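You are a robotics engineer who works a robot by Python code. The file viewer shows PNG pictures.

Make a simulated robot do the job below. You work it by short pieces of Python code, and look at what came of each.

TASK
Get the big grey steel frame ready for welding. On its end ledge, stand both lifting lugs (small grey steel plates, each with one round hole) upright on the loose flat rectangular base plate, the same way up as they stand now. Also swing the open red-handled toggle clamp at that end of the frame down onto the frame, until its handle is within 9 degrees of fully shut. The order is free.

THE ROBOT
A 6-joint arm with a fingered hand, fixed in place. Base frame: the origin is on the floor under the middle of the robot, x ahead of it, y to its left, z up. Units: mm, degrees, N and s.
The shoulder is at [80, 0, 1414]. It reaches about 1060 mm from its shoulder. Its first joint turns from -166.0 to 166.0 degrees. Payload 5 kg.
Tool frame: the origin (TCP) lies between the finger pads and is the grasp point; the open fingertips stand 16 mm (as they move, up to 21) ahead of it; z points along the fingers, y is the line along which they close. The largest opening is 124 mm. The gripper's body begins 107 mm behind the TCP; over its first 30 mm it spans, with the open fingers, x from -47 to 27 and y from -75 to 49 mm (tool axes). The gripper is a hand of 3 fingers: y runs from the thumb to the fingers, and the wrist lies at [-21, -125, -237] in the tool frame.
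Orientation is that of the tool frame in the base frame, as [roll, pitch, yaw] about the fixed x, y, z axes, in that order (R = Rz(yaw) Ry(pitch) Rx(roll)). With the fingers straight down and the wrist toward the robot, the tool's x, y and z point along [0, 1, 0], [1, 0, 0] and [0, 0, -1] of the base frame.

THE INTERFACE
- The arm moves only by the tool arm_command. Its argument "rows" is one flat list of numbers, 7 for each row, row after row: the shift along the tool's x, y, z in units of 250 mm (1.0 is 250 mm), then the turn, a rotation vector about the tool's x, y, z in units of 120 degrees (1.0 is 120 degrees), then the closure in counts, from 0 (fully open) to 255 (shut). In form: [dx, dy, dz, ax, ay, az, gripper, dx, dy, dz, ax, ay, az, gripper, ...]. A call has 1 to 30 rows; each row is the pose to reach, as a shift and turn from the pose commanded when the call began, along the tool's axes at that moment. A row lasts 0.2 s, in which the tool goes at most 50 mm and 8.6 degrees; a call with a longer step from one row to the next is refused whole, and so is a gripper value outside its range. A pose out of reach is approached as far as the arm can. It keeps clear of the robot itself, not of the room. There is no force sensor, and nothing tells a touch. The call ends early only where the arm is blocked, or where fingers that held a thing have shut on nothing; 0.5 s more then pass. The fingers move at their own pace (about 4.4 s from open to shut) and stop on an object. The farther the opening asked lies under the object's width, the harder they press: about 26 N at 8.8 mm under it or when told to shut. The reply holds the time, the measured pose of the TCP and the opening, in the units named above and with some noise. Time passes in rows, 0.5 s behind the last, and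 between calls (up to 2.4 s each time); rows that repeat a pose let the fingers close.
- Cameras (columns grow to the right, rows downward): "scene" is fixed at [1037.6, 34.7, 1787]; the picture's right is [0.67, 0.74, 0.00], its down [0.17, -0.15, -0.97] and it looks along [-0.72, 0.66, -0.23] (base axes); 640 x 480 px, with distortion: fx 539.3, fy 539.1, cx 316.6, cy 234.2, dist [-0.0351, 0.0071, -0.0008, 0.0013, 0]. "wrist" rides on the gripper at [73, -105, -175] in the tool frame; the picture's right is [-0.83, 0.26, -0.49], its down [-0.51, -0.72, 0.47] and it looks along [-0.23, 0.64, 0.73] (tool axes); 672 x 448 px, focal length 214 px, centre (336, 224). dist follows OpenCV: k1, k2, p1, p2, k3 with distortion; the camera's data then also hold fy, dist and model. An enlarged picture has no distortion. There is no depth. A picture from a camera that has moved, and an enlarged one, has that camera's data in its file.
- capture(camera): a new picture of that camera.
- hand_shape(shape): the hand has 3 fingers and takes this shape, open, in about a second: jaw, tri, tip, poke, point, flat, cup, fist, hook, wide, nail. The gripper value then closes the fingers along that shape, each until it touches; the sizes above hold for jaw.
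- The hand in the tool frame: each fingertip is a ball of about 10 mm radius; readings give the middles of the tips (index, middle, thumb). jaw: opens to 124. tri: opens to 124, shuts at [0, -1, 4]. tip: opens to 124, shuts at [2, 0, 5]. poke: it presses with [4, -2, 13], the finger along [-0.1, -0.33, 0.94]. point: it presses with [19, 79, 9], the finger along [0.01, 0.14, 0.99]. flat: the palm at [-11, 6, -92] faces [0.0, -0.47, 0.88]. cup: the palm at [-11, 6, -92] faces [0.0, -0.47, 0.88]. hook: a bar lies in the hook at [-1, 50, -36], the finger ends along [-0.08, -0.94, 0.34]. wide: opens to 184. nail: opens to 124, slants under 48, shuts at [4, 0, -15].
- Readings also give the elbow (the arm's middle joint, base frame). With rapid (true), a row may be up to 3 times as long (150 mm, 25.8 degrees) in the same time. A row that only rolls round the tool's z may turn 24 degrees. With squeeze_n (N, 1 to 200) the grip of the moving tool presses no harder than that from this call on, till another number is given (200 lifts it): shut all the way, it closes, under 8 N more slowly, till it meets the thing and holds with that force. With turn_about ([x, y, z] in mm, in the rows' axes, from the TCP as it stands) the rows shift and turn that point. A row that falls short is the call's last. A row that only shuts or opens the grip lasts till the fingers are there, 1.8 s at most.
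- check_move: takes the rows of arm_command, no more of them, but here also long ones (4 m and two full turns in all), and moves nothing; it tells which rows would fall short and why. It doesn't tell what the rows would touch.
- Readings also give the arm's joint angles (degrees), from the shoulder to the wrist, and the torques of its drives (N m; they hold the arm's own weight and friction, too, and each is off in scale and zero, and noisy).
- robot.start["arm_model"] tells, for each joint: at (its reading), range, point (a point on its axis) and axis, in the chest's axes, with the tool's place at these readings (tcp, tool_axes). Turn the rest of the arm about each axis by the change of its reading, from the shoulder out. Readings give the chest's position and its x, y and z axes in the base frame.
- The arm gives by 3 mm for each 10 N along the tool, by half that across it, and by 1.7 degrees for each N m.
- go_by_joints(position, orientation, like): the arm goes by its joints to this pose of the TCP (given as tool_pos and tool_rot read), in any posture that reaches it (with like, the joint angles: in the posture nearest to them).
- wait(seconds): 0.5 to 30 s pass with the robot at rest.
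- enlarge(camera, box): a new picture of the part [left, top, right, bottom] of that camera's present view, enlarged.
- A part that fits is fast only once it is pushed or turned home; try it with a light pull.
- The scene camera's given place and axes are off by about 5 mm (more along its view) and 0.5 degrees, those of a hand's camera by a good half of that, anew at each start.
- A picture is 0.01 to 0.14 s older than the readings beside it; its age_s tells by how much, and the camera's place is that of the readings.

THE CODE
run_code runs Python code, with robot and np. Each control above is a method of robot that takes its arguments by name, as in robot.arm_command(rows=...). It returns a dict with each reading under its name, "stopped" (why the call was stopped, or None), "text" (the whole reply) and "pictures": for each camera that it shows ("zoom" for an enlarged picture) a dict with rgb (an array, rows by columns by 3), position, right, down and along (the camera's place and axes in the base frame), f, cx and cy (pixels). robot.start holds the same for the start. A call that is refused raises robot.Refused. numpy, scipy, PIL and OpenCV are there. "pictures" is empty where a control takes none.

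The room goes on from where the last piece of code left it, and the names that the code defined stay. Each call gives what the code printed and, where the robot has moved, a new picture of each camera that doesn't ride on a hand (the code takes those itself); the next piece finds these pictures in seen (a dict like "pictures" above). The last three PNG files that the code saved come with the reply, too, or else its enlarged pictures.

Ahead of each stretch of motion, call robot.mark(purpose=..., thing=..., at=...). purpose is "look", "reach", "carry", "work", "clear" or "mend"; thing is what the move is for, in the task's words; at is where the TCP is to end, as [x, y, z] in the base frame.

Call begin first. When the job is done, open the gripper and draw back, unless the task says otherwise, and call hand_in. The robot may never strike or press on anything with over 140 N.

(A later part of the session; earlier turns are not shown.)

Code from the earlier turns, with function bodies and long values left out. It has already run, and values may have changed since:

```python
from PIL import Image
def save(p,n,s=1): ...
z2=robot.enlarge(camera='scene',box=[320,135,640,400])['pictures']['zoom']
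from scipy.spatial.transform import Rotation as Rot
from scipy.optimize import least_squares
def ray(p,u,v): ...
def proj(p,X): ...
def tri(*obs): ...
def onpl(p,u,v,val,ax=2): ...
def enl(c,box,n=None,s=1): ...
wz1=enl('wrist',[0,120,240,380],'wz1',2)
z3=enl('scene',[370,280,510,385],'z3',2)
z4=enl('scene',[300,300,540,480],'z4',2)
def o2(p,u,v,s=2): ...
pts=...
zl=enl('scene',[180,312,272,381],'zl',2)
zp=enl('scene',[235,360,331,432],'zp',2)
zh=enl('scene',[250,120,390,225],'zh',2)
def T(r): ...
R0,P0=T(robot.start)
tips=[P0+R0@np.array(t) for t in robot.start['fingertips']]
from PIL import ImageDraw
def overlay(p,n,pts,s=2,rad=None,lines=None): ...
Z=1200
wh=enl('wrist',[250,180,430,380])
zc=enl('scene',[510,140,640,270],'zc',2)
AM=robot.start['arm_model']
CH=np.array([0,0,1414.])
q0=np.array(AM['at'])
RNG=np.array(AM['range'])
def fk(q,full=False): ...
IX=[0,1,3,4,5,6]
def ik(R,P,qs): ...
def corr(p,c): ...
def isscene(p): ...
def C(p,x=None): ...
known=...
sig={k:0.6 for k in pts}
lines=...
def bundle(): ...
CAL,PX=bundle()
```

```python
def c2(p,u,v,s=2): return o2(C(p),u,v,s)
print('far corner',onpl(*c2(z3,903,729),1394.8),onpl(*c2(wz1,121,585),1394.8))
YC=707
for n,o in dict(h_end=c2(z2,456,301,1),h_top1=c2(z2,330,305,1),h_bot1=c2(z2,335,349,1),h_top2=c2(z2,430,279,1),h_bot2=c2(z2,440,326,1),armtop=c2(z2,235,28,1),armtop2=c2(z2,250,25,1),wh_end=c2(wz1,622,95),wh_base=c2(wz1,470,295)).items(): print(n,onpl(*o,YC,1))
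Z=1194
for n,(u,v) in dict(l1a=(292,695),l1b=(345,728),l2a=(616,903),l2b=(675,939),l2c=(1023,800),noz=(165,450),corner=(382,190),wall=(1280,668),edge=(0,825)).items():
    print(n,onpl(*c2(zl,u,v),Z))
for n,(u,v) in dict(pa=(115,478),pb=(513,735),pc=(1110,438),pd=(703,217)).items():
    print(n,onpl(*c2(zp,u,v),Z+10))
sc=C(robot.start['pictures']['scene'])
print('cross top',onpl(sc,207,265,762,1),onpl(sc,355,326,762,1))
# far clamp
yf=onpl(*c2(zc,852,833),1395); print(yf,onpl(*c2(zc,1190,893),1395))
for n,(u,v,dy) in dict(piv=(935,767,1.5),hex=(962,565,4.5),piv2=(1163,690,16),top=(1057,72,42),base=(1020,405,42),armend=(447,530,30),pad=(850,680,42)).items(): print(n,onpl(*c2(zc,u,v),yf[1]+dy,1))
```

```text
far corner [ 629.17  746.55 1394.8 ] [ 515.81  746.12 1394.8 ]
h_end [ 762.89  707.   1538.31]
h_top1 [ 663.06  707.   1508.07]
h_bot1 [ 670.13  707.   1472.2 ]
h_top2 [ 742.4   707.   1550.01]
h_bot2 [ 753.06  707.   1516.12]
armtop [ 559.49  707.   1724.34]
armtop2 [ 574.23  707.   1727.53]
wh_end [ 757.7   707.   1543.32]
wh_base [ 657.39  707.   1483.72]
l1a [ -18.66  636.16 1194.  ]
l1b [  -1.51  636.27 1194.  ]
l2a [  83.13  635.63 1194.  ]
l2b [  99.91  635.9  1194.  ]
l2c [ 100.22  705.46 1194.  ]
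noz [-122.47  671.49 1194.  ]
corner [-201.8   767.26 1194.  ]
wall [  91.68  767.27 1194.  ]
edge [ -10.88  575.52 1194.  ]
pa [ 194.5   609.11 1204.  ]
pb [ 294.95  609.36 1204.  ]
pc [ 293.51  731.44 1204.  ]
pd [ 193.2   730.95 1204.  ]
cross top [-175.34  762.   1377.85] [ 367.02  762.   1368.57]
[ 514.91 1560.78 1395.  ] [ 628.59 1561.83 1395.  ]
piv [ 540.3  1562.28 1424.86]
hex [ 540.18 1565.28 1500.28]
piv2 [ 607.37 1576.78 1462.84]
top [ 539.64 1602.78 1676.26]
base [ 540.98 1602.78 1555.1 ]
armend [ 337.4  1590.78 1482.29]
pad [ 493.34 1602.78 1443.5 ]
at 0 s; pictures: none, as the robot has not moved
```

```python
PIV=np.array([541,705.5,1425.])
def hpose(th,r=205,phi=0,psi=0,deep=0):
    t=np.radians(th);er=np.array([np.cos(t),0,np.sin(t)]);et=np.array([np.sin(t),0,-np.cos(t)])
    R=np.array([er,et,[0,1,0]]).T@Rot.from_euler('x',phi,degrees=True).as_matrix()@Rot.from_euler('y',psi,degrees=True).as_matrix()
    return R,PIV+r*er+deep*R[:,2]
for phi in (-20,0,20,40):
  for psi in (-20,0,20):
    print(phi,psi);q=np.array([-50,100,0,30,0,-40,0.])
    for th in (28,60,92):
        R,P=hpose(th,205,phi,psi,10);q,e=ik(R,P,q);print('  ',th,q,round(e,1),fk(q,True)[2][3],fk(q,True)[2][5])
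def lpose(P,tilt=0,flip=False):
    R=np.array([[0,1,0],[1,0,0],[0,0,-1.]]).T
    if flip: R=R@np.diag([-1,-1,1])
    return Rot.from_euler('x',tilt,degrees=True).as_matrix()@R,np.array(P,float)
for flip in (0,1):
  for tilt in (0,15,30,45,60,90):
    print('lug',flip,tilt);q=np.array([-90,100,0,60,-40*(1-2*flip),-60,60.*(1-2*flip)])
    for P in ([-10,670,1245],[91,670,1245],[265,670,1260]):
        q,e=ik(*lpose(P,tilt,flip),q);print('  ',q,round(e,1),fk(q,True)[2][3],fk(q,True)[2][5])
```

```text
526.63 1676.15]
   60 [-54.32  82.73   0.    62.69 -15.98 -81.6  117.36] 0.0 [ 322.96  338.32 1401.  ] [ 463.87  534.49 1681.59]
   92 [-64.09  66.95   0.    87.05 -34.3  -66.33 103.21] 0.0 [ 253.54  357.32 1288.24] [ 339.62  534.48 1601.73]
-20 20
   28 [-49.86  87.7    0.    41.89  -9.31 -77.01 146.17] 0.0 [ 348.23  318.11 1437.18] [ 547.39  554.27 1641.23]
   60 [-57.59  73.74   0.    70.52 -28.9  -68.28 134.29] 0.0 [ 299.36  345.61 1336.1 ] [ 431.84  554.26 1611.75]
   92 [-64.07  60.02   0.    86.28 -45.59 -45.81 125.82] 0.0 [ 245.75  340.98 1241.23] [ 349.47  554.25 1525.53]
0 -20
   28 [-37.8  101.16   0.    11.6   34.85 -74.18  99.6 ] 36.9 [ 395.54  244.75 1533.4 ] [ 675.85  462.21 1639.29]
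   60 [-45.01  91.24   0.    47.83  15.09 -83.12  93.53] 0.0 [ 372.6   292.73 1462.81] [ 564.26  484.48 1714.94]
   92 [-55.98  76.42   0.    82.03  -5.   -83.14  77.93] 0.0 [ 310.84  341.93 1355.35] [ 407.1   484.47 1683.2 ]
0 0
   28 [-40.26  88.4    0.    36.69  26.51 -72.95 120.8 ] 0.0 [ 397.31  268.7  1442.26] [ 644.54  478.08 1621.45]
   60 [-47.07  77.61   0.    68.27   9.72 -73.87 109.05] 0.0 [ 361.76  302.9  1363.92] [ 524.72  478.07 1646.46]
   92 [-55.4   66.27   0.    89.87  -2.63 -64.97  89.46] 0.0 [ 304.72  325.72 1283.54] [ 409.85  478.06 1604.18]
0 20
   28 [-45.12  76.7    0.    57.5    9.79 -68.59 143.52] 0.0 [ 371.3   292.54 1357.32] [ 576.99  499.11 1585.55]
   60 [-50.84  68.73   0.    76.45  -2.43 -58.9  126.75] 0.0 [ 333.19  310.91 1300.64] [ 486.46  499.1  1580.22]
   92 [-56.33  58.8    0.    90.04  -6.59 -41.89 104.28] 0.0 [ 288.11  312.4  1233.21] [ 412.51  499.09 1527.73]
20 -20
   28 [-34.57  96.24   0.    11.6   56.62 -69.    83.46] 33.7 [ 416.06  231.54 1498.68] [ 714.57  437.28 1573.71]
   60 [-39.29  91.31   0.    39.4   40.1  -74.99  76.57] 0.0 [ 400.31  262.04 1463.31] [ 636.26  455.11 1673.36]
   92 [-47.97  78.9    0.    74.92  22.22 -80.96  65.73] 0.0 [ 357.65  308.06 1373.24] [ 490.18  455.11 1686.1 ]
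20 0
   28 [-36.6   81.59   0.    39.04  50.32 -63.   107.64] 0.0 [ 414.12  248.15 1392.71] [ 684.6   449.09 1546.11]
   60 [-40.89  76.29   0.    62.21  38.15 -64.4   94.46] 0.0 [ 391.78  269.97 1354.38] [ 598.61  449.09 1603.8 ]
   92 [-47.25  68.97   0.    82.59  28.9  -64.04  74.78] 0.0 [ 352.5   294.78 1302.32] [ 495.12  449.09 1607.15]
20 20
   28 [-41.3   70.01   0.    60.13  32.08 -53.96 135.8 ] 0.0 [ 383.06  266.24 1309.59] [ 613.67  468.85 1516.57]
   60 [-44.68  66.86   0.    72.52  29.19 -48.21 112.14] 0.0 [ 362.32  279.17 1287.57] [ 554.12  468.85 1541.15]
   92 [-48.79  61.2    0.    84.41  33.44 -42.9   81.44] 0.0 [ 332.09  287.83 1249.06] [ 490.6   468.84 1530.45]
40 -20
   28 [-33.18  90.83   0.    11.6   78.33 -67.5   66.74] 50.3 [ 426.71  226.69 1459.87] [ 734.68  428.13 1500.43]
   60 [-36.    99.92   0.    11.6   66.48 -68.96  47.56] 16.7 [ 405.11  236.16 1524.73] [ 693.89  446.   1622.89]
   92 [-42.46  85.95   0.    55.85  46.84 -79.57  47.59] 0.0 [ 387.37  281.23 1424.42] [ 578.29  455.95 1689.17]
40 0
   28 [-34.94  88.35   0.    11.6   86.48 -56.24  72.26] 2.7 [ 420.89  238.14 1441.9 ] [ 723.68  449.74 1466.5 ]
   60 [-37.09  81.8    0.    40.73  71.08 -60.57  67.04] 0.0 [ 412.08  251.01 1394.23] [ 676.63  451.04 1558.74]
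   92 [-41.76  75.95   0.    64.45  58.19 -66.57  55.21] 0.0 [ 387.38  274.42 1351.91] [ 585.16  451.04 1610.28]
40 20
   28 [-39.19  68.01   0.    51.53  66.54 -40.79 111.74] 0.0 [ 389.66  252.42 1295.58] [ 653.    467.14 1442.6 ]
   60 [-40.51  69.63   0.    57.8   70.01 -44.14  83.05] 0.0 [ 386.17  261.6  1306.96] [ 626.68  467.14 1499.25]
   92 [-43.38  67.61   0.    69.04  68.94 -50.51  58.55] 0.0 [ 369.78  273.81 1292.83] [ 574.32  467.15 1533.36]
lug 0 0
   [-107.94   94.06    0.      2.    -37.06 -114.61   99.37] 73.5 [ -46.71  390.96 1483.1 ] [-160.74  743.19 1482.57]
   [ -99.56   94.24    0.      2.    -37.81 -112.02   91.95] 91.7 [  11.71  405.03 1484.45] [ -49.73  770.13 1485.13]
   [ -84.5    95.95    0.      2.    -37.3  -104.89   78.71] 95.1 [ 119.1   406.6  1496.66] [ 154.6   774.93 1508.36]
lug 0 15
   [-110.61   50.06    0.     87.39  -53.84 -115.     78.44] 68.9 [ -40.96  321.47 1178.21] [-138.83  581.77 1422.61]
   [-101.54   48.06    0.     93.37  -51.05 -115.     70.58] 55.4 [  12.94  328.27 1166.4 ] [ -39.13  583.45 1429.54]
   [ -84.47   51.39    0.     93.66  -42.2  -115.     59.89] 26.0 [ 113.6   347.24 1186.26] [ 137.09  589.46 1465.27]
lug 0 30
   [-112.11   45.31    0.     98.45  -54.07 -115.     84.61] 20.2 [ -41.54  299.01 1150.59] [-135.45  530.23 1424.06]
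   [-102.16   43.65    0.    104.26  -48.97 -115.     77.22] 9.4 [  13.61  307.93 1141.36] [ -34.63  531.9  1432.19]
   [ -83.55   45.52    0.    105.6   -36.76 -112.43   67.4 ] 0.0 [ 116.32  321.66 1151.75] [ 140.2   532.77 1454.95]
lug 0 45
   [-113.8    38.95    0.    106.63  -55.01 -108.14   93.08] 0.0 [ -37.72  266.79 1116.47] [-134.82  487.01 1397.79]
   [-103.15   36.15    0.    112.86  -47.94 -105.77   86.54] 0.0 [  17.    269.44 1102.58] [ -33.82  487.01 1397.79]
   [ -82.95   37.09    0.    114.69  -32.6  -101.41   76.93] 0.0 [ 114.54  279.65 1107.15] [ 140.19  487.   1412.8 ]
lug 0 60
   [-115.33   30.72    0.    111.66  -57.51  -95.29  105.  ] 0.0 [ -25.3   222.31 1077.78] [-134.83  453.71 1345.22]
   [-104.08   27.48    0.    118.    -48.8   -91.83   98.55] 0.0 [  24.85  219.71 1064.38] [ -33.83  453.7  1345.23]
   [-82.44  28.23   0.   120.18 -30.44 -86.54  87.66] 0.0 [ 110.37  229.12 1067.4 ] [ 140.18  453.7  1360.23]
lug 0 90
   [-116.41   18.06    0.    109.25  -73.12  -69.15  139.56] 0.0 [   6.02  148.87 1032.02] [-134.86  432.59 1223.64]
   [-104.74   13.83    0.    115.53  -63.43  -61.41  133.75] 0.0 [  44.95  133.07 1020.8 ] [ -33.85  432.59 1223.65]
   [-82.08  13.81   0.   118.39 -39.63 -49.66 118.2 ] 0.0 [  98.92  136.13 1020.74] [ 140.16  432.58 1238.65]
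lug 1 0
   [ -86.98   66.74    0.     57.66   45.6  -115.    -67.45] 50.0 [ 100.83  396.22 1286.81] [ 117.94  721.87 1462.12]
   [ -79.34   83.39    0.     23.71   40.41 -115.    -85.84] 58.3 [ 157.05  409.44 1405.84] [ 224.27  766.65 1476.22]
   [ -65.97   95.08    0.      2.     35.96 -112.   -104.9 ] 16.9 [ 246.8   374.19 1490.44] [ 397.52  712.3  1496.49]
lug 1 15
   [ -86.48   55.42    0.     83.88   45.26 -115.    -68.71] 25.3 [ 102.3   363.34 1211.35] [ 118.84  632.9  1464.59]
   [ -77.31   56.21    0.     80.11   49.2  -115.    -75.43] 42.5 [ 160.54  357.83 1216.38] [ 222.65  633.82 1455.22]
   [ -63.97   72.79    0.     47.1    47.54 -115.    -96.14] 54.2 [ 259.04  366.61 1329.34] [ 407.74  671.12 1478.43]
lug 1 30
   [ -86.49   49.09    0.     98.35   42.71 -112.85  -74.17] 0.0 [ 100.72  338.79 1172.43] [ 114.84  569.87 1461.34]
   [ -76.55   50.23    0.     95.15   48.71 -115.    -79.92] 2.4 [ 160.04  334.74 1179.23] [ 216.23  569.84 1459.66]
   [ -61.29   57.14    0.     79.92   55.08 -115.    -93.27] 18.6 [ 257.7   324.5  1222.41] [ 392.04  569.87 1464.93]
lug 1 45
   [ -86.14   41.07    0.    109.37   41.04 -103.49  -82.07] 0.0 [ 100.33  301.69 1127.43] [ 114.84  517.29 1428.05]
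   [ -75.28   42.42    0.    106.15   49.03 -106.07  -87.45] 0.0 [ 158.51  298.91 1134.63] [ 215.85  517.29 1428.05]
   [ -59.07   50.13    0.     91.57   58.85 -109.56  -98.94] 0.0 [ 256.68  294.93 1178.68] [ 389.85  517.3  1443.04]
lug 1 60
   [-85.8   32.39   0.   117.15  40.61 -90.97 -91.93] 0.0 [  98.71  254.96 1085.07] [ 114.85  475.12 1382.29]
   [-74.04  33.92   0.   113.85  50.42 -94.1  -97.47] 0.0 [ 152.69  254.16 1092.02] [ 215.85  475.12 1382.28]
   [ -56.88   42.15    0.     99.49   63.26  -99.08 -108.03] 0.0 [ 248.13  257.77 1133.19] [ 389.86  475.13 1397.28]
lug 1 90
   [ -85.38   15.98    0.    120.61   50.71  -59.09 -122.13] 0.0 [  92.24  151.78 1026.24] [ 114.87  432.6  1266.44]
   [ -72.56   18.13    0.    117.25   63.02  -65.9  -128.75] 0.0 [ 129.97  159.04 1032.22] [ 215.87  432.6  1266.43]
   [ -54.38   28.11    0.    103.44   78.26  -77.08 -137.11] 0.0 [ 214.18  187.28 1066.91] [ 389.87  432.61 1281.43]
at 0 s; pictures: none, as the robot has not moved
```

```python
from scipy.spatial.transform import Slerp
CMD=[Rot.from_euler('xyz',[180,0,90.05],degrees=True).as_matrix(),P0.copy(),0]
def mkrows(poses):
    R,P,_=CMD;rows=[]
    for Ri,Pi,g in poses:
        rows+=list(R.T@(Pi-P)/250)+list(np.degrees(Rot.from_matrix(R.T@Ri).as_rotvec())/120)+[int(round(g))]
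    return [float(x) for x in rows]
def show(r):
    print({k:r[k] for k in ('time','stopped','tool_pos','tool_rot','finger_gap','fingertips','joint angles','joint torques')})
    R,P=T(r);print('err',P-CMD[1],np.degrees(Rot.from_matrix(R@CMD[0].T).as_rotvec()))
def go(poses,**k):
    global last
    last=robot.arm_command(rows=mkrows(poses),**k)
    CMD[:]=[poses[-1][0].copy(),np.array(poses[-1][1],float),poses[-1][2]]
    show(last)
    if last['stopped']: print(last['text'])
    return last
def path(wps,vmm=42,vdeg=7.5,blend=0.8,ramp=2.0,start=None):
    W=[tuple(start or CMD)]+list(wps)
    d=[max(np.linalg.norm(b[1]-a[1])/vmm,np.degrees(Rot.from_matrix(a[0].T@b[0]).magnitude())/vdeg,1e-3) for a,b in zip(W,W[1:])]
    S=np.r_[0,np.cumsum(d)];L=S[-1]
    sl=Slerp(S,Rot.from_matrix([w[0] for w in W]));PP=np.array([w[1] for w in W]);G=[w[2] for w in W]
    n=int(np.ceil(L+ramp));t=np.linspace(0,n,n*50+1);v=np.minimum(1,np.minimum(t,n-t)/ramp);s=np.cumsum(v);s=s/s[-1]*L
    out=[]
    for si in s[50::50]:
        b=max(0,min(blend,si,L-si));ss=np.clip(si+np.linspace(-b,b,9),0,L)
        out.append((sl(ss).mean().as_matrix(),np.array([np.interp(ss,S,PP[:,i]).mean() for i in range(3)]),np.interp(si,S,G)))
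    return out
TH0=27.7;HP=dict(r=208,phi=-10,psi=0)
pre=hpose(TH0,deep=-70,**HP)
ps=path([pre+(60,)])
print(len(ps));q=q0
for R,P,g in ps:
    q,e=ik(R,P,q);print(P,q,round(e,1))
for th in (TH0,45,60,75,92):
    q,e=ik(*hpose(th,deep=18,**HP),q);print(th,q,round(e,1))
print(robot.check_move(rows=mkrows(ps+[hpose(th,deep=18,**HP)+(60,) for th in (TH0,45,60,75,92)]))['text'])
```

```text
16
[ 606.4   438.67 1703.13] [ -45.66  121.33    0.     23.44  -27.28 -114.61   28.83] 0.0
[ 612.61  449.54 1693.76] [ -44.7   122.68    0.     18.74  -23.49 -112.42   35.65] 0.0
[ 620.84  463.94 1681.34] [ -43.47  124.      0.     13.44  -18.72 -109.37   44.01] 0.5
[ 629.07  478.34 1668.92] [ -42.31  123.63    0.     11.6   -14.3  -107.53   51.36] 0.8
[ 637.3   492.73 1656.5 ] [ -41.24  122.32    0.     11.6   -10.05 -106.29   58.25] 0.1
[ 645.53  507.13 1644.09] [ -40.26  116.82    0.     20.37   -6.07 -109.16   64.5 ] 0.0
[ 653.76  521.53 1631.67] [ -39.4   112.88    0.     25.66   -2.04 -109.78   71.33] 0.0
[ 661.99  535.93 1619.25] [ -38.67  109.1     0.     30.42    1.86 -109.67   78.34] 0.0
[ 670.22  550.32 1606.83] [ -38.07  105.4     0.     34.82    5.54 -108.91   85.43] 0.0
[ 678.45  564.72 1594.41] [ -37.63  101.77    0.     38.9     8.91 -107.52   92.5 ] 0.0
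[ 686.68  579.12 1582.  ] [ -37.34   98.2     0.     42.63   11.89 -105.51   99.48] 0.0
[ 694.91  593.52 1569.58] [ -37.23   94.73    0.     46.     14.44 -102.9   106.33] 0.0
[ 703.14  607.91 1557.16] [-37.29  91.36   0.    48.96  16.52 -99.71 113.01] 0.0
[ 711.36  622.31 1544.74] [-37.53  88.13   0.    51.45  18.11 -95.96 119.52] 0.0
[ 717.5   633.04 1535.49] [-37.83  85.84   0.    52.98  18.97 -92.81 124.26] 0.0
[ 719.51  636.56 1532.45] [-37.95  85.11   0.    53.41  19.19 -91.72 125.8 ] 0.0
27.7 [-42.85 102.22   0.    11.6   16.95 -66.8  121.92] 1.9
45 [-46.85  87.22   0.    48.77   5.23 -77.33 120.04] 0.0
60 [-50.93  80.84   0.    64.4   -3.66 -76.77 113.73] 0.0
75 [-55.31  74.67   0.    76.72 -11.64 -72.86 106.  ] 0.0
92 [-60.13  67.1    0.    87.84 -19.   -64.67  96.56] 0.0
would fall short: row 2, 3, 4, 5, 6, 7, 8, 9, 10, 11, 12, 13, 14, 15, 16, 17, 18 (row 2: the arm would meet the robot's body; short by 16.0 mm and 5.0 degrees; another posture of the arm reaches the last pose)
fingertips at the last pose, as now bent (base frame): [[608.0, 714.0, 1645.0], [610.0, 715.0, 1620.0], [467.0, 737.0, 1631.0]]
at 0 s; pictures: scene
```

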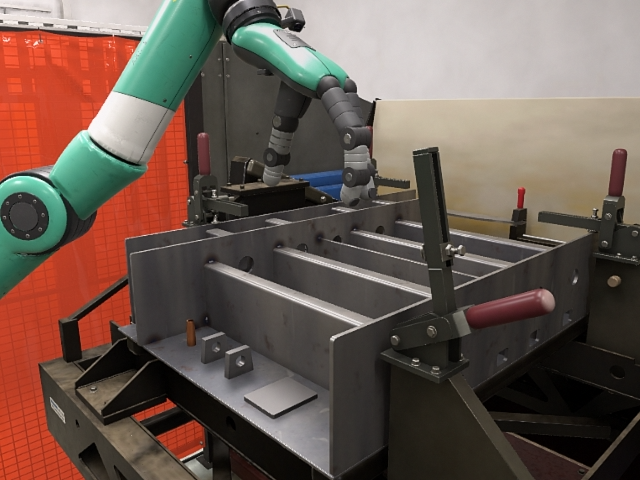

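```python
HP=dict(r=208,phi=-5,psi=14)
q=np.array([-42,90,0,40,15,-70,125.])
for th in (TH0,45,60,75,92):
    q,e=ik(*hpose(th,deep=18,**HP),q);print(th,q,round(e,1))
pre=hpose(TH0,deep=-70,**HP)
qp,e=ik(*pre,[-42,90,0,40,15,-70,125.]);print(qp,e,pre[1])
def jw(qa,qb,ga,gb,n=8):
    return [fk(qa+(qb-qa)*s)+(ga+(gb-ga)*s,) for s in np.arange(1,n+1)/n]
ps=path(jw(q0,qp,0,50))
q=q0
for R,P,g in ps:
    q,e=ik(R,P,q);print(P,q,round(e,1))
print(robot.check_move(rows=mkrows(ps+[hpose(th,deep=18,**HP)+(60,) for th in (TH0,45,60,75,92)]))['text'])
```

```text
27.7 [-44.77  83.44   0.    46.75  10.47 -71.06 137.9 ] 0.0
45 [-48.22  77.96   0.    61.55   1.57 -69.11 130.84] 0.0
60 [-51.54  73.21   0.    72.11  -5.1  -65.01 123.3 ] 0.0
75 [-54.89  68.07   0.    81.02 -10.41 -58.71 114.8 ] 0.0
92 [-58.36  61.69   0.    89.07 -14.16 -48.92 104.06] 0.0
[-40.82  72.79   0.    72.7   13.31 -86.57 138.47] 3.9984198711380705e-13 [ 707.42  637.84 1519.06]
[ 608.15  441.31 1702.68] [ -45.86  120.22    0.     25.54  -27.75 -114.71   28.46] 0.0
[ 619.56  459.97 1691.98] [ -45.53  118.      0.     27.64  -25.51 -113.21   34.21] 0.0
[ 633.8   483.96 1677.94] [ -45.16  114.88    0.     30.7   -22.71 -111.26   41.68] 0.0
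[ 646.56  506.65 1664.16] [ -44.82  111.69    0.     33.9   -19.94 -109.4    49.05] 0.0
[ 657.97  527.74 1650.88] [ -44.49  108.5     0.     37.1   -17.22 -107.57   56.33] 0.0
[ 668.06  547.   1638.23] [ -44.16  105.36    0.     40.26  -14.52 -105.76   63.55] 0.0
[ 676.94  564.42 1626.1 ] [ -43.83  102.25    0.     43.37  -11.86 -103.96   70.69] 0.0
[ 684.58  579.89 1614.49] [ -43.51   99.17    0.     46.46   -9.21 -102.18   77.76] 0.0
[ 691.11  593.47 1603.25] [ -43.19   96.13    0.     49.5    -6.61 -100.41   84.75] 0.0
[ 696.49  605.06 1592.36] [-42.88  93.11   0.    52.52  -4.01 -98.67  91.69] 0.0
[ 700.87  614.83 1581.69] [-42.57  90.13   0.    55.49  -1.45 -96.92  98.55] 0.0
[ 704.19  622.65 1571.21] [-42.26  87.17   0.    58.45   1.1  -95.21 105.36] 0.0
[ 706.6   628.81 1560.79] [-41.96  84.24   0.    61.37   3.6  -93.48 112.1 ] 0.0
[ 707.99  633.12 1550.41] [-41.65  81.34   0.    64.28   6.11 -91.81 118.79] 0.0
[ 708.57  636.   1539.99] [-41.36  78.46   0.    67.14   8.57 -90.1  125.42] 0.0
[ 708.14  637.18 1529.49] [-41.05  75.6    0.    70.    11.05 -88.46 132.  ] 0.0
[ 707.6   637.68 1521.64] [-40.87  73.49   0.    72.05  12.78 -87.07 136.87] 0.0
[ 707.42  637.84 1519.06] [-40.82  72.79   0.    72.7   13.31 -86.57 138.47] 0.0
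every row is in reach
fingertips at the last pose, as now bent (base frame): [[606.0, 717.0, 1650.0], [609.0, 724.0, 1626.0], [464.0, 730.0, 1636.0]]
at 0 s; pictures: scene
```

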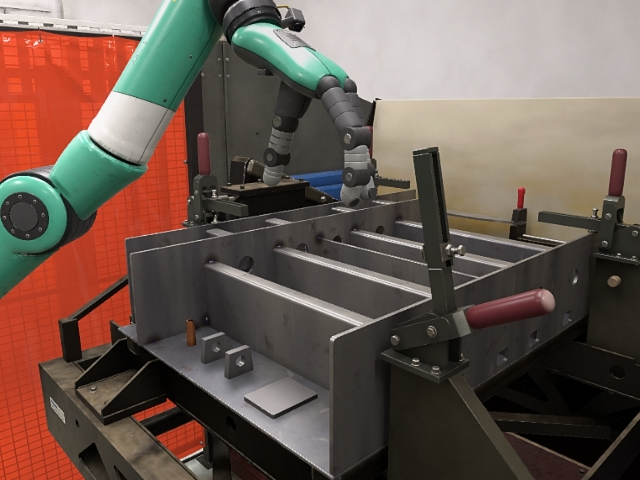

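```python
robot.mark(purpose='reach',thing='red handle of the open toggle clamp',at=[float(x) for x in hpose(TH0,deep=18,**HP)[1]])
r1=go(ps)
w1=robot.capture(camera='wrist')['pictures']['wrist']
def hl(th,rad=18):
    t=np.radians(th);er=np.array([np.cos(t),0,np.sin(t)]);return [PIV+er*r for r in (140,170,200,234)]
overlay(C(w1),'w1',hl(TH0),rad=18)
```

```text
{'time': 4.1, 'stopped': None, 'tool_pos': [708.0, 637.4, 1520.2], 'tool_rot': [-87.7, -27.8, -15.9], 'finger_gap': 100.1, 'fingertips': [[8.3, 60.7, 5.2], [-15.4, 59.4, 4.3], [-0.5, -60.4, 3.6]], 'joint angles': [-40.8, 72.9, 0.0, 72.7, 13.2, -86.8, 138.7], 'joint torques': [6.19, 25.61, -0.51, 3.62, 0.92, 1.36, -0.62]}
err [ 0.58 -0.44  1.14] [-0.06  0.24 -0.12]
at 4 s; pictures: scene, w1.png
```

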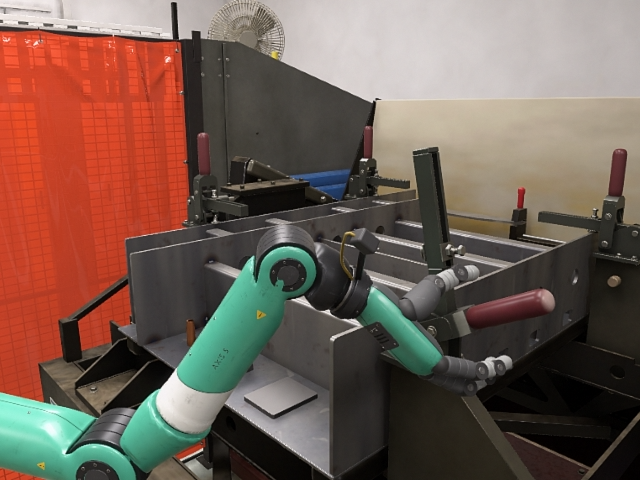

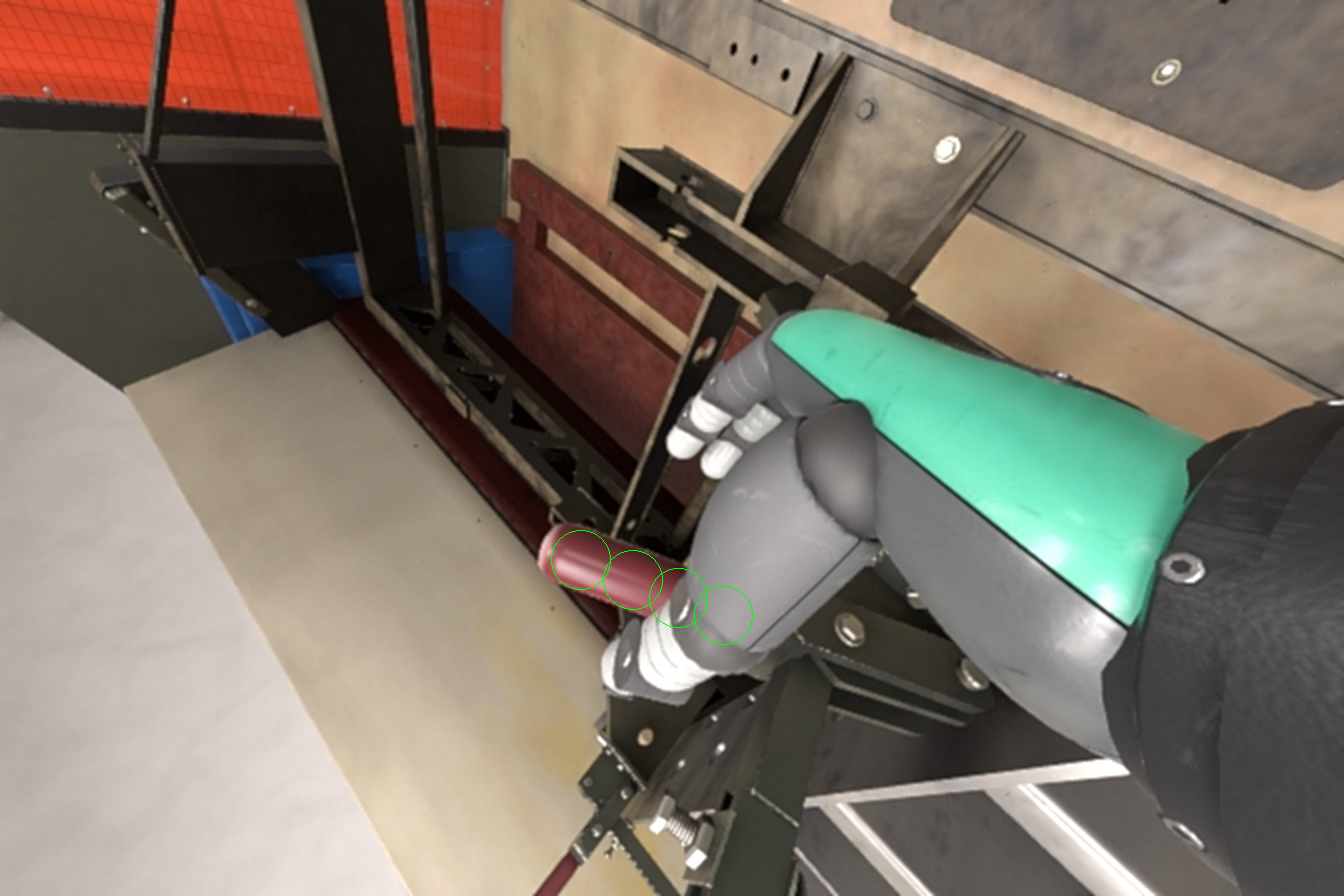

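```python
wz2=enl('wrist',[255,250,525,440]);overlay(C(wz2),'wz2',[PX[k] for k in PX if k not in('frame top corner','frame bot corner')])
R1,P1=T(r1);tips1=[P1+R1@np.array(t) for t in r1['fingertips']]
zh1=enl('scene',[380,250,570,400]);overlay(C(zh1),'zh1',tips1,rad=10)
```

```text
at 4 s; pictures: wz2.png, zh1.png
```

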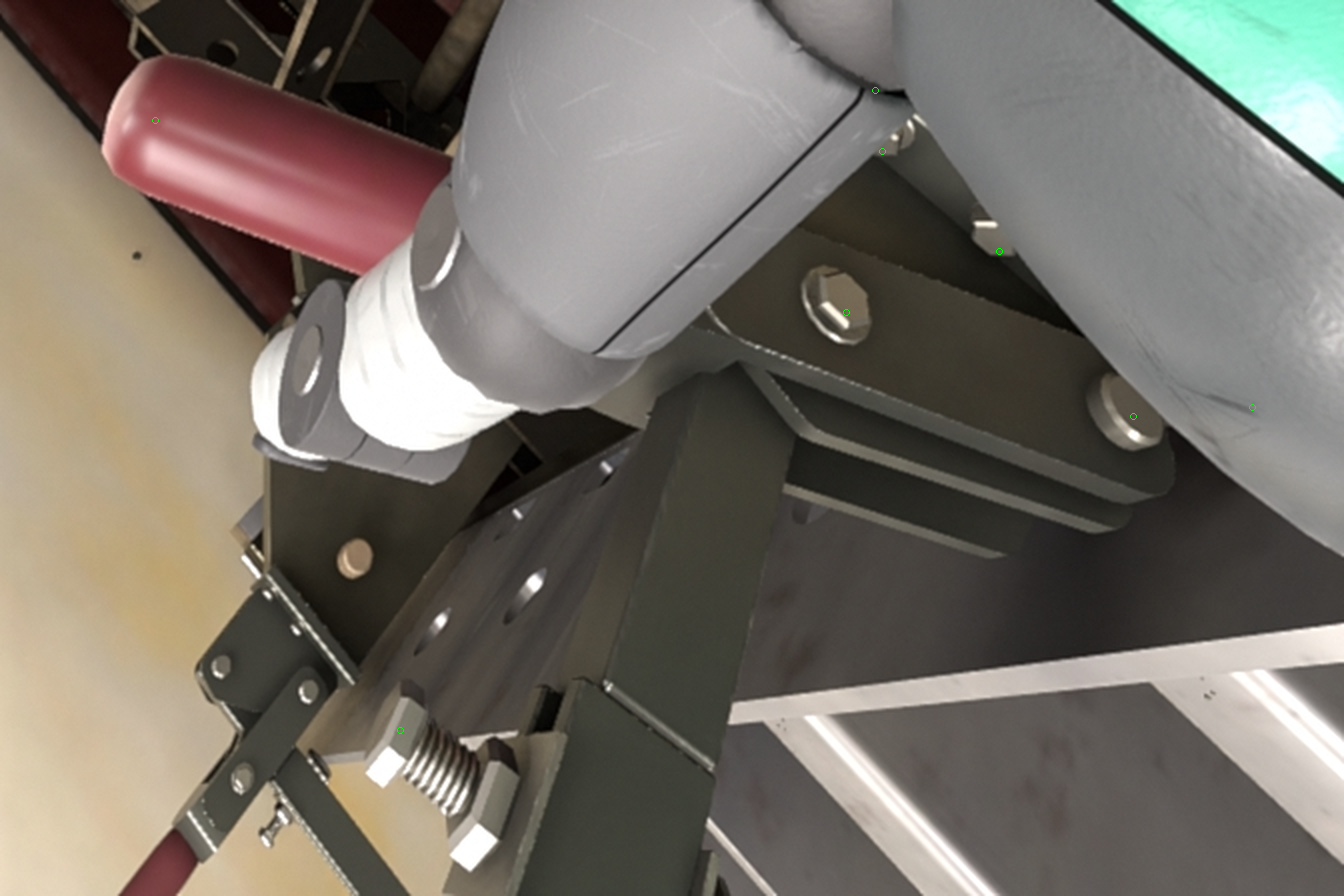

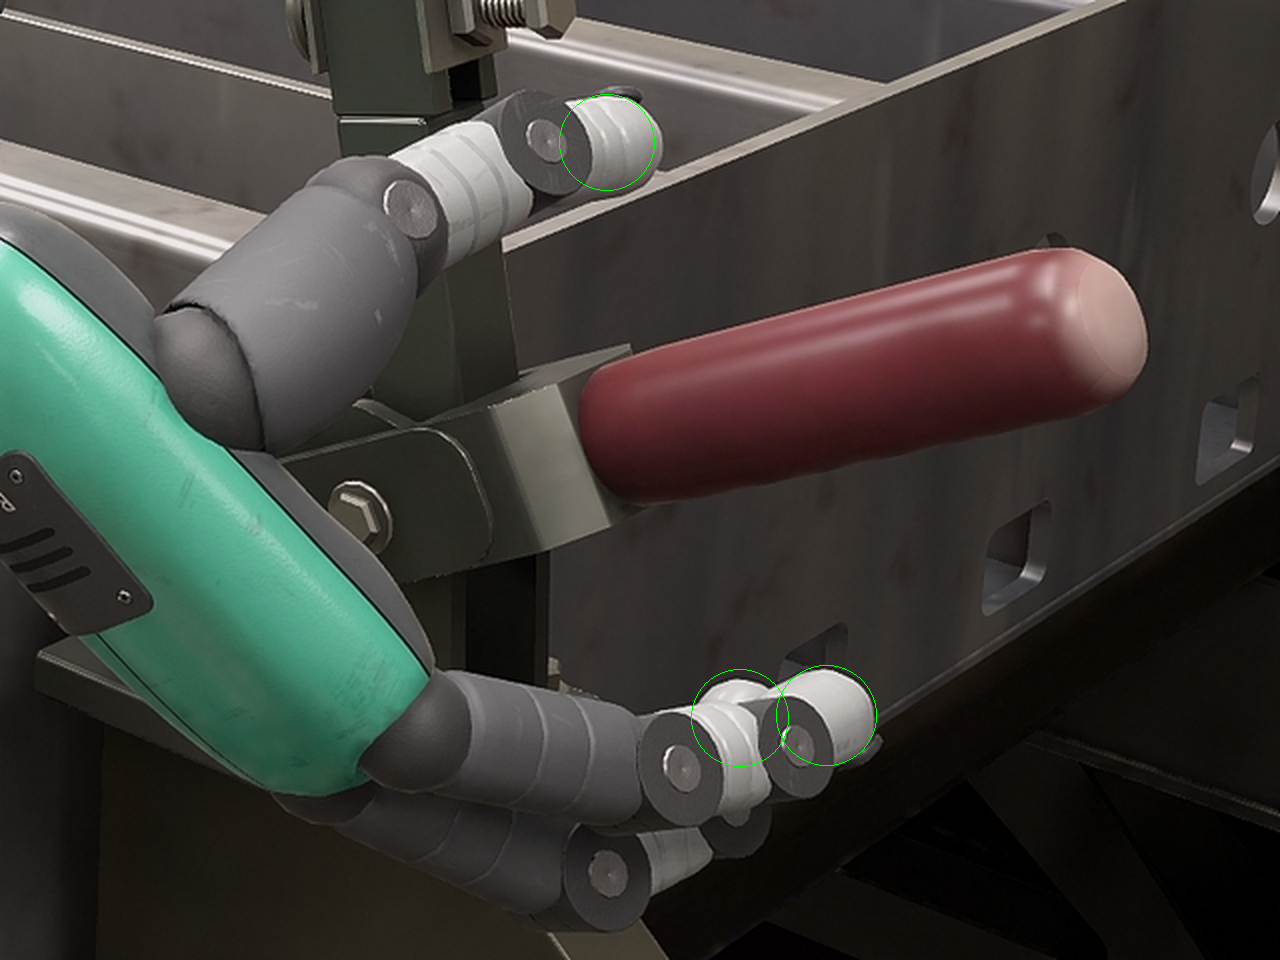

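```python
pts['pivot end']+=(o2(wz2,1140,405),);pts['hex']+=(o2(wz2,846,297),);pts['bolt head']+=(o2(wz2,392,732),)
pts['far piv']=(o2(zc,935,767),o2(wz2,309,690));pts['far hex']=(o2(zc,960,566),o2(wz2,242,777));pts['far piv2']=(o2(zc,1163,690),o2(wz2,221,666))
pts['arm step']=(o2(zh1,423,121),o2(wz2,608,686))
for k in ('far piv','far hex','far piv2'): sig[k]=2
known+=[(o2(zh1,614,143),tips1[2],1.5),(o2(zh1,826,718),tips1[0],1.5)]
CAL,PX=bundle()
print(onpl(*c2(z3,903,729),PX['cornerB'][2]),onpl(*c2(wz1,121,585),PX['cornerA'][2]))
for o in (c2(zh1,1118,322),c2(zh1,800,308),c2(zh1,840,469),c2(wz2,300,95),c2(wz2,258,235),c2(wz2,112,108)): print(onpl(*o,706,1))
```

```text
cal [ 2.97  1.7  -2.98 -0.17  0.35  0.39 -0.16  2.82  4.53 -0.02  0.18  0.14 -0.05] cost 12.436853973258538
pivot end [ 543.5   662.92 1425.6 ] [1.18 1.41 1.41] [0.1, 0.3, 0.4]
hex [ 609.29  666.04 1460.08] [0.94 1.43 1.23] [0.9, 0.7, 0.6]
bolt1 [ 581.44  669.42 1404.74] [1.12 1.52 1.49] [0.7, 0.7]
bolt2 [ 618.76  669.31 1405.  ] [1.02 1.54 1.49] [0.6, 0.6]
cornerA [ 518.02  661.58 1396.33] [1.31 1.47 1.54] [0.3, 0.3]
cornerB [ 630.44  661.74 1395.7 ] [1.   1.54 1.52] [0.1, 0.1]
frame top corner [ 499.17  572.06 1445.72] [2.87 2.94 3.88] [1.4, 1.4]
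frame bot corner [ 498.53  572.7  1195.14] [1.88 2.   3.33] [0.4, 0.4]
handle end [ 762.55  706.41 1538.04] [3.35 4.72 4.04] [0.1, 0.1]
bolt head [ 631.53  703.28 1583.57] [1.28 2.12 1.29] [0.3, 0.6, 0.7]
far piv [ 543.   1552.74 1426.13] [ 5.14 21.88  5.41] [0.2, 0.2]
far hex [ 544.72 1548.04 1502.4 ] [ 4.93 21.07  4.14] [0.0, 0.0]
far piv2 [ 609.93 1566.06 1464.52] [ 3.99 20.01  4.5 ] [0.1, 0.1]
arm step [ 607.29  689.08 1553.06] [2.01 3.8  1.56] [0.4, 0.4]
[ 630.71  743.65 1395.7 ] [ 518.53  742.46 1396.33]
[ 764.51  706.   1540.68]
[ 695.31  706.   1525.46]
[ 707.53  706.   1491.24]
[ 740.67  706.   1503.76]
[ 719.51  706.   1538.42]
[ 768.35  706.   1544.51]
at 4 s; pictures: none, as the robot has not moved
```

```python
PIV=np.array([543,703.5,1425.3]);DEEP=14
gp=hpose(TH0,deep=DEEP,**HP)
ps=path([gp+(125,)],vmm=28)+[gp+(255,)]
r2=go(ps)
zh2=enl('scene',[400,250,590,400],'zh2',2)
w2=enl('wrist',[220,160,430,330],'w2',2)
```

```text
{'time': 8.4, 'stopped': None, 'tool_pos': [730.2, 718.8, 1524.2], 'tool_rot': [-87.6, -27.9, -15.9], 'finger_gap': 18.2, 'fingertips': [[8.3, 16.8, 4.0], [-16.2, 11.4, 3.8], [0.8, -20.3, 2.5]], 'joint angles': [-44.4, 83.3, 0.0, 47.7, 10.7, -71.9, 137.9], 'joint torques': [8.6, 26.51, -0.55, 5.4, -0.14, 0.86, -0.49]}
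err [-0.51  1.77  1.69] [-0.    0.12 -0.08]
at 8 s; pictures: scene, zh2.png, w2.png
```

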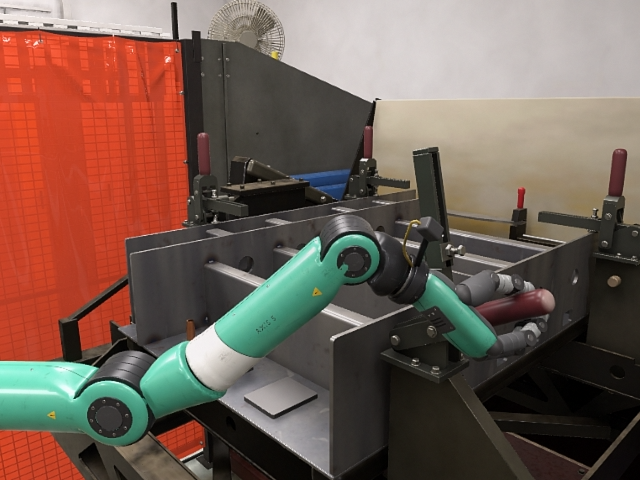

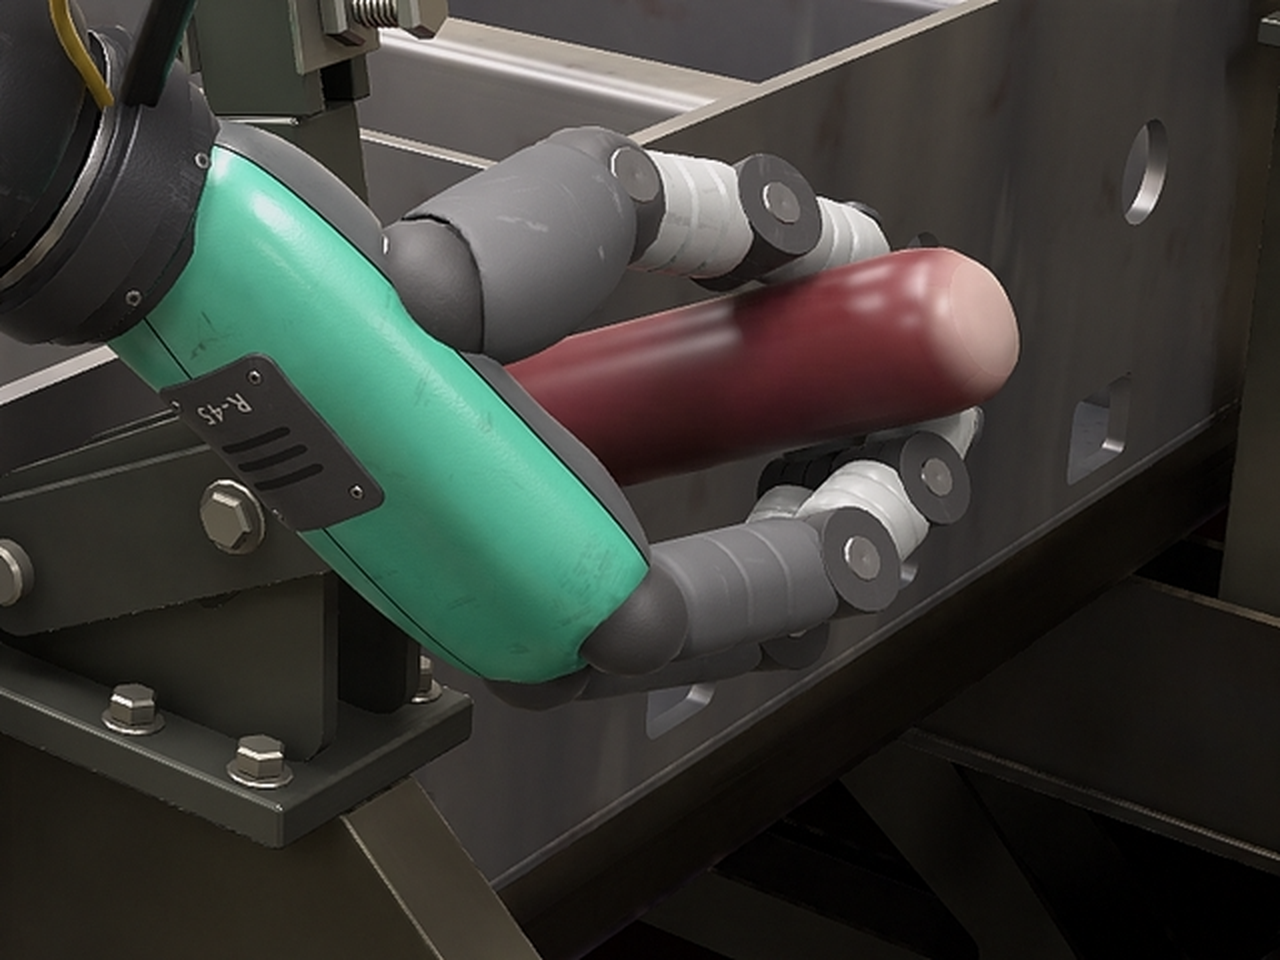

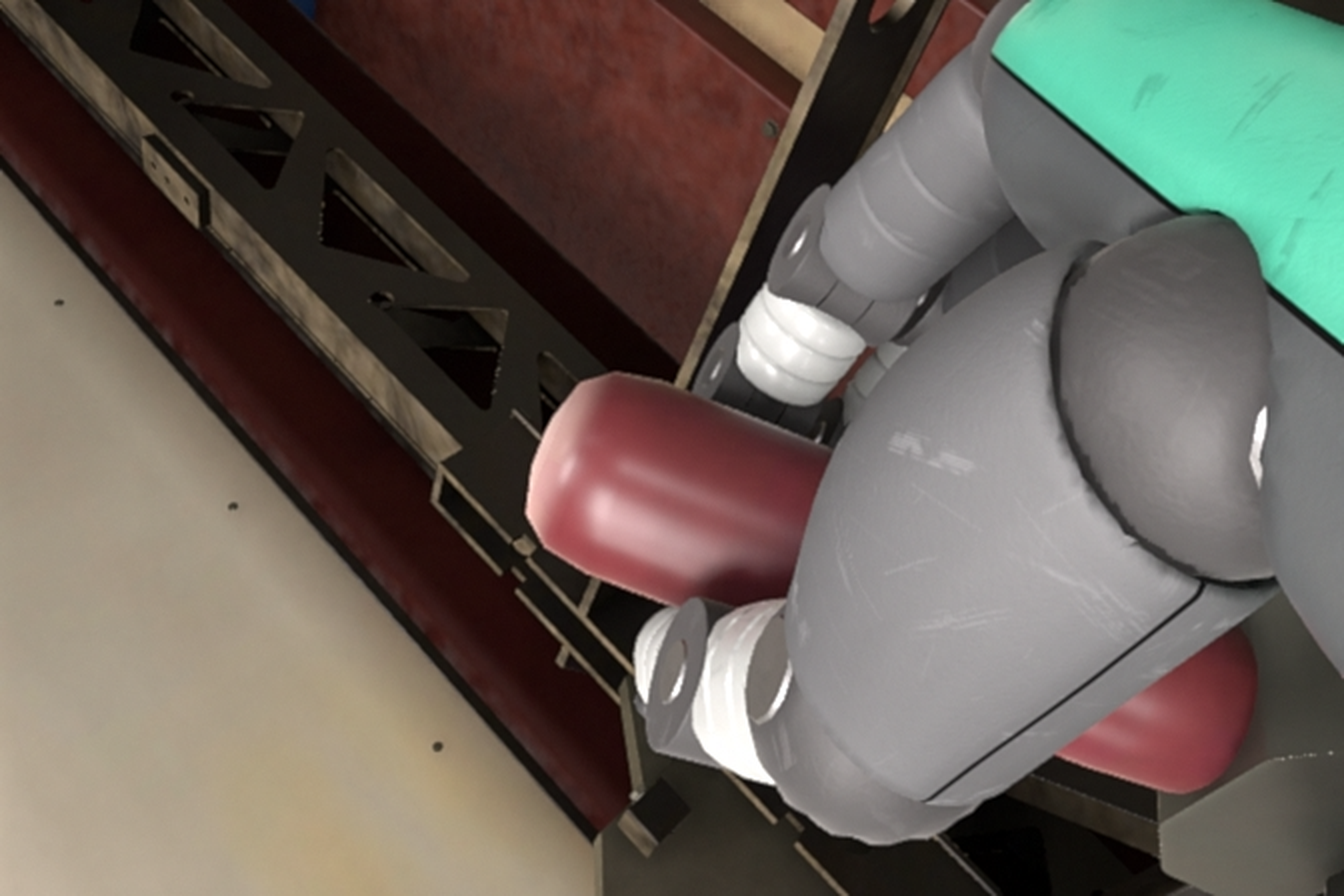

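```python
robot.mark(purpose='work',thing='red-handled toggle clamp',at=[float(x) for x in hpose(90,deep=DEEP,**HP)[1]])
ps=path([hpose(th,deep=DEEP+1,**HP)+(255,) for th in np.linspace(TH0,90,25)[1:]],vdeg=4,blend=0,ramp=3)
print(len(ps))
r3=go(ps)
zh3=enl('scene',[270,170,520,400],'zh3',2)
w3=robot.capture(camera='wrist')['pictures']['wrist'];overlay(C(w3),'w3',hl(90),rad=18)
```

```text
19
{'time': 12.5, 'stopped': None, 'tool_pos': [555.6, 721.7, 1635.4], 'tool_rot': [-2.2, -76.3, -92.8], 'finger_gap': 12.2, 'fingertips': [[7.8, 23.8, 6.3], [-16.5, 11.4, 5.1], [2.6, -8.5, 0.8]], 'joint angles': [-57.0, 63.0, 0.0, 87.4, -12.7, -50.2, 105.0], 'joint torques': [-9.45, 24.84, -0.63, 11.87, 4.01, 2.98, -1.08]}
err [11.33  3.7  -1.53] [-0.26  0.55  0.06]
at 13 s; pictures: scene, zh3.png, w3.png
```

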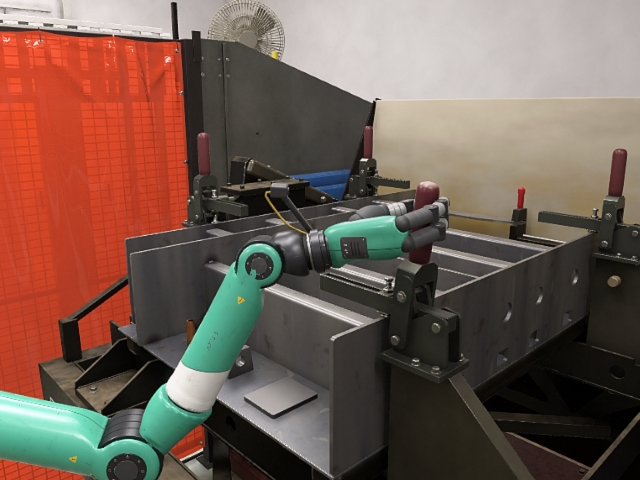

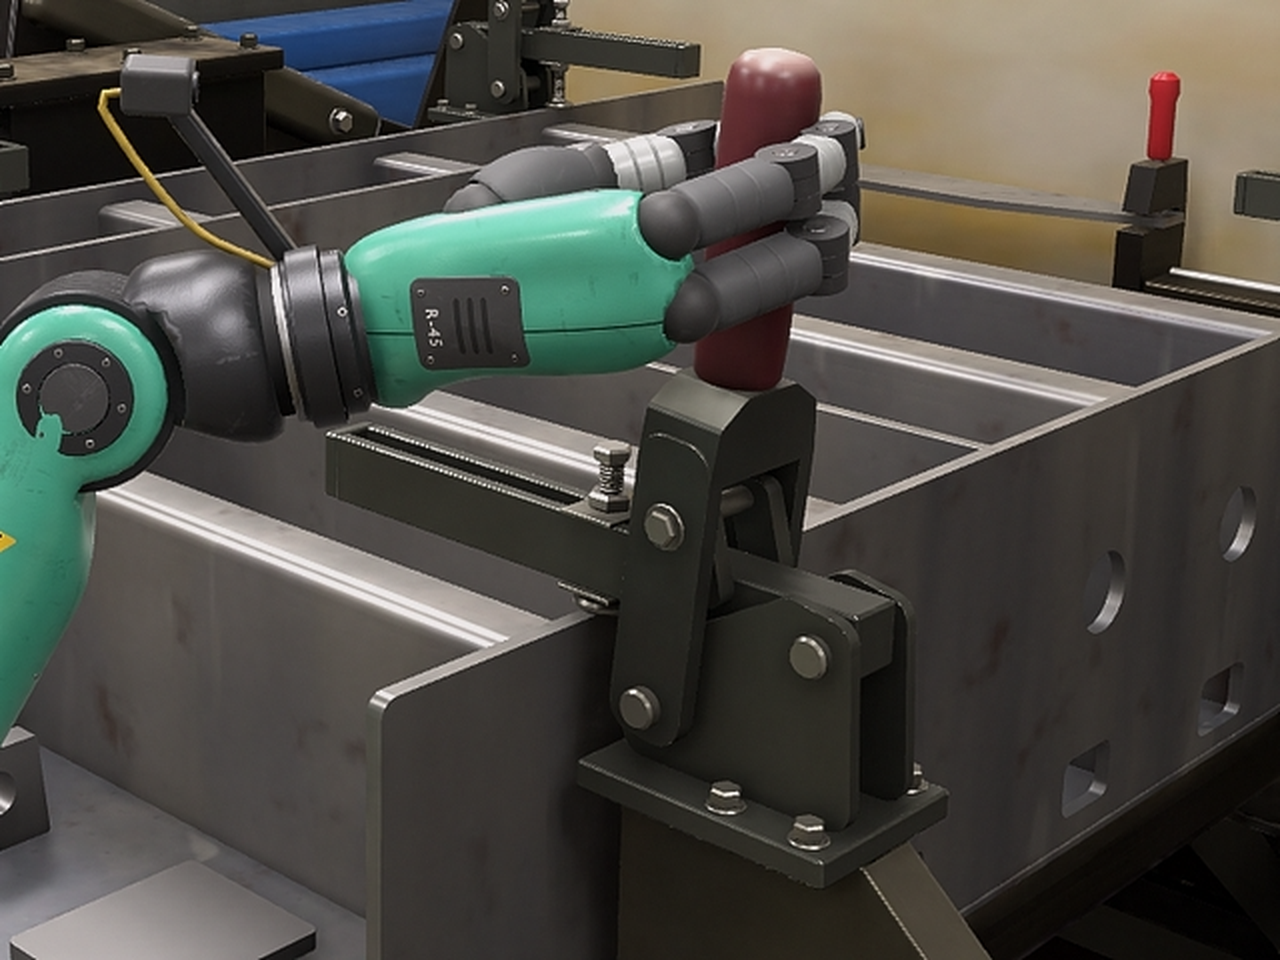

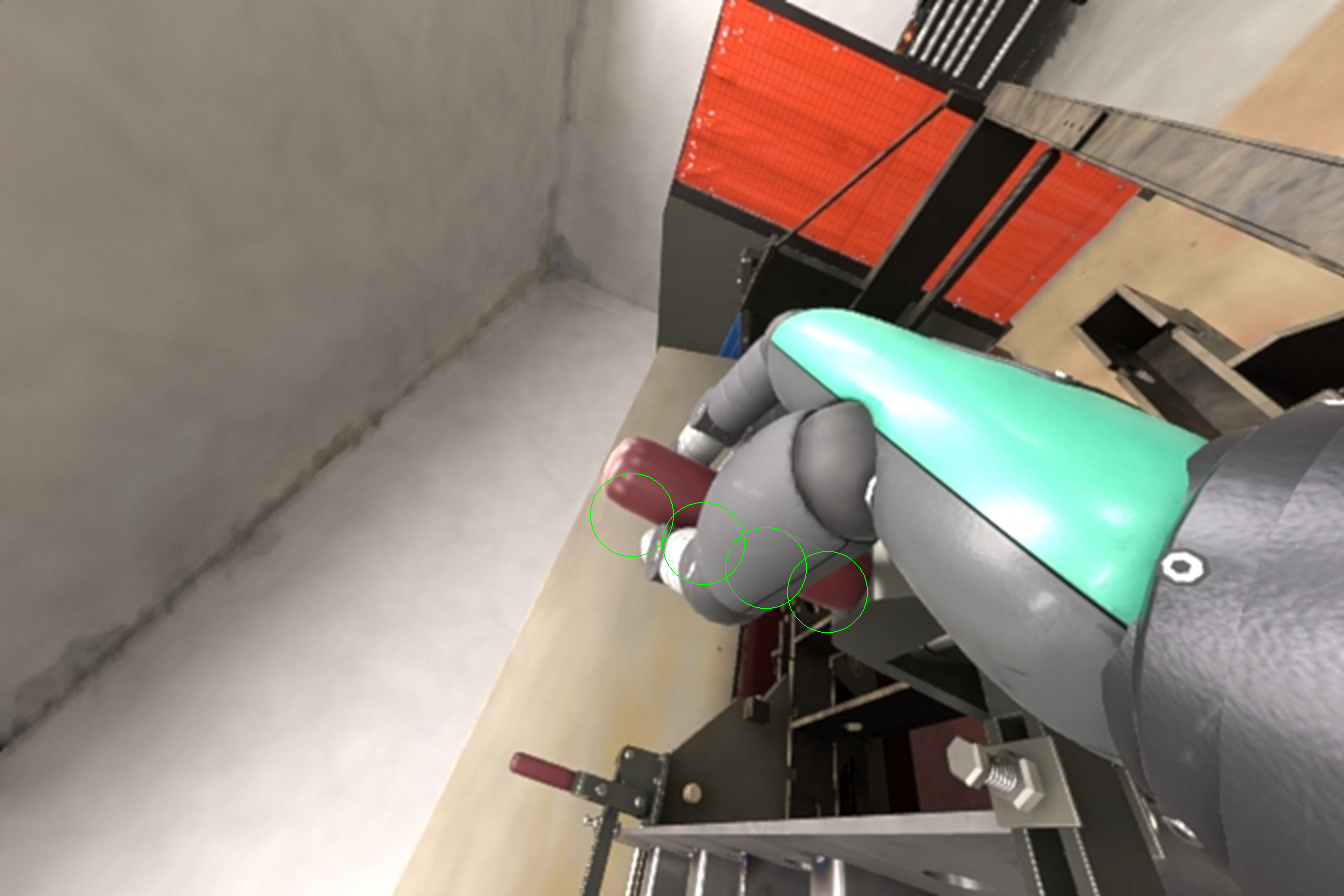

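```python
def hang(n='ha'):
    z=enl('scene',[350,170,510,360]);c=C(z)
    ls=[]
    for th in (81,85,90):
        t=np.radians(th);er=np.array([np.cos(t),0,np.sin(t)])
        ls+=[(PIV+120*er,PIV+270*er),(PX['pivot end']+[0,3,0],PX['pivot end']+[0,3,0]+90*er)]
    overlay(c,n,[],lines=ls);return z
a=onpl(*c2(zh3,636,709),663,1);b=onpl(*c2(zh3,659,528),666,1);c=onpl(*c2(zh3,775,55),703.5,1)
print(a,b,c,np.degrees(np.arctan2((b-a)[2],(b-a)[0])),np.degrees(np.arctan2((c-PIV)[2],(c-PIV)[0])))
za=hang()
zpad=enl('scene',[360,255,440,315],'zpad',2)
```

```text
[ 543.85  663.   1425.87] [ 549.76  666.   1499.7 ] [ 566.19  703.5  1675.18] 85.42604931878688 84.69748285224728
at 13 s; pictures: ha.png, zpad.png
```

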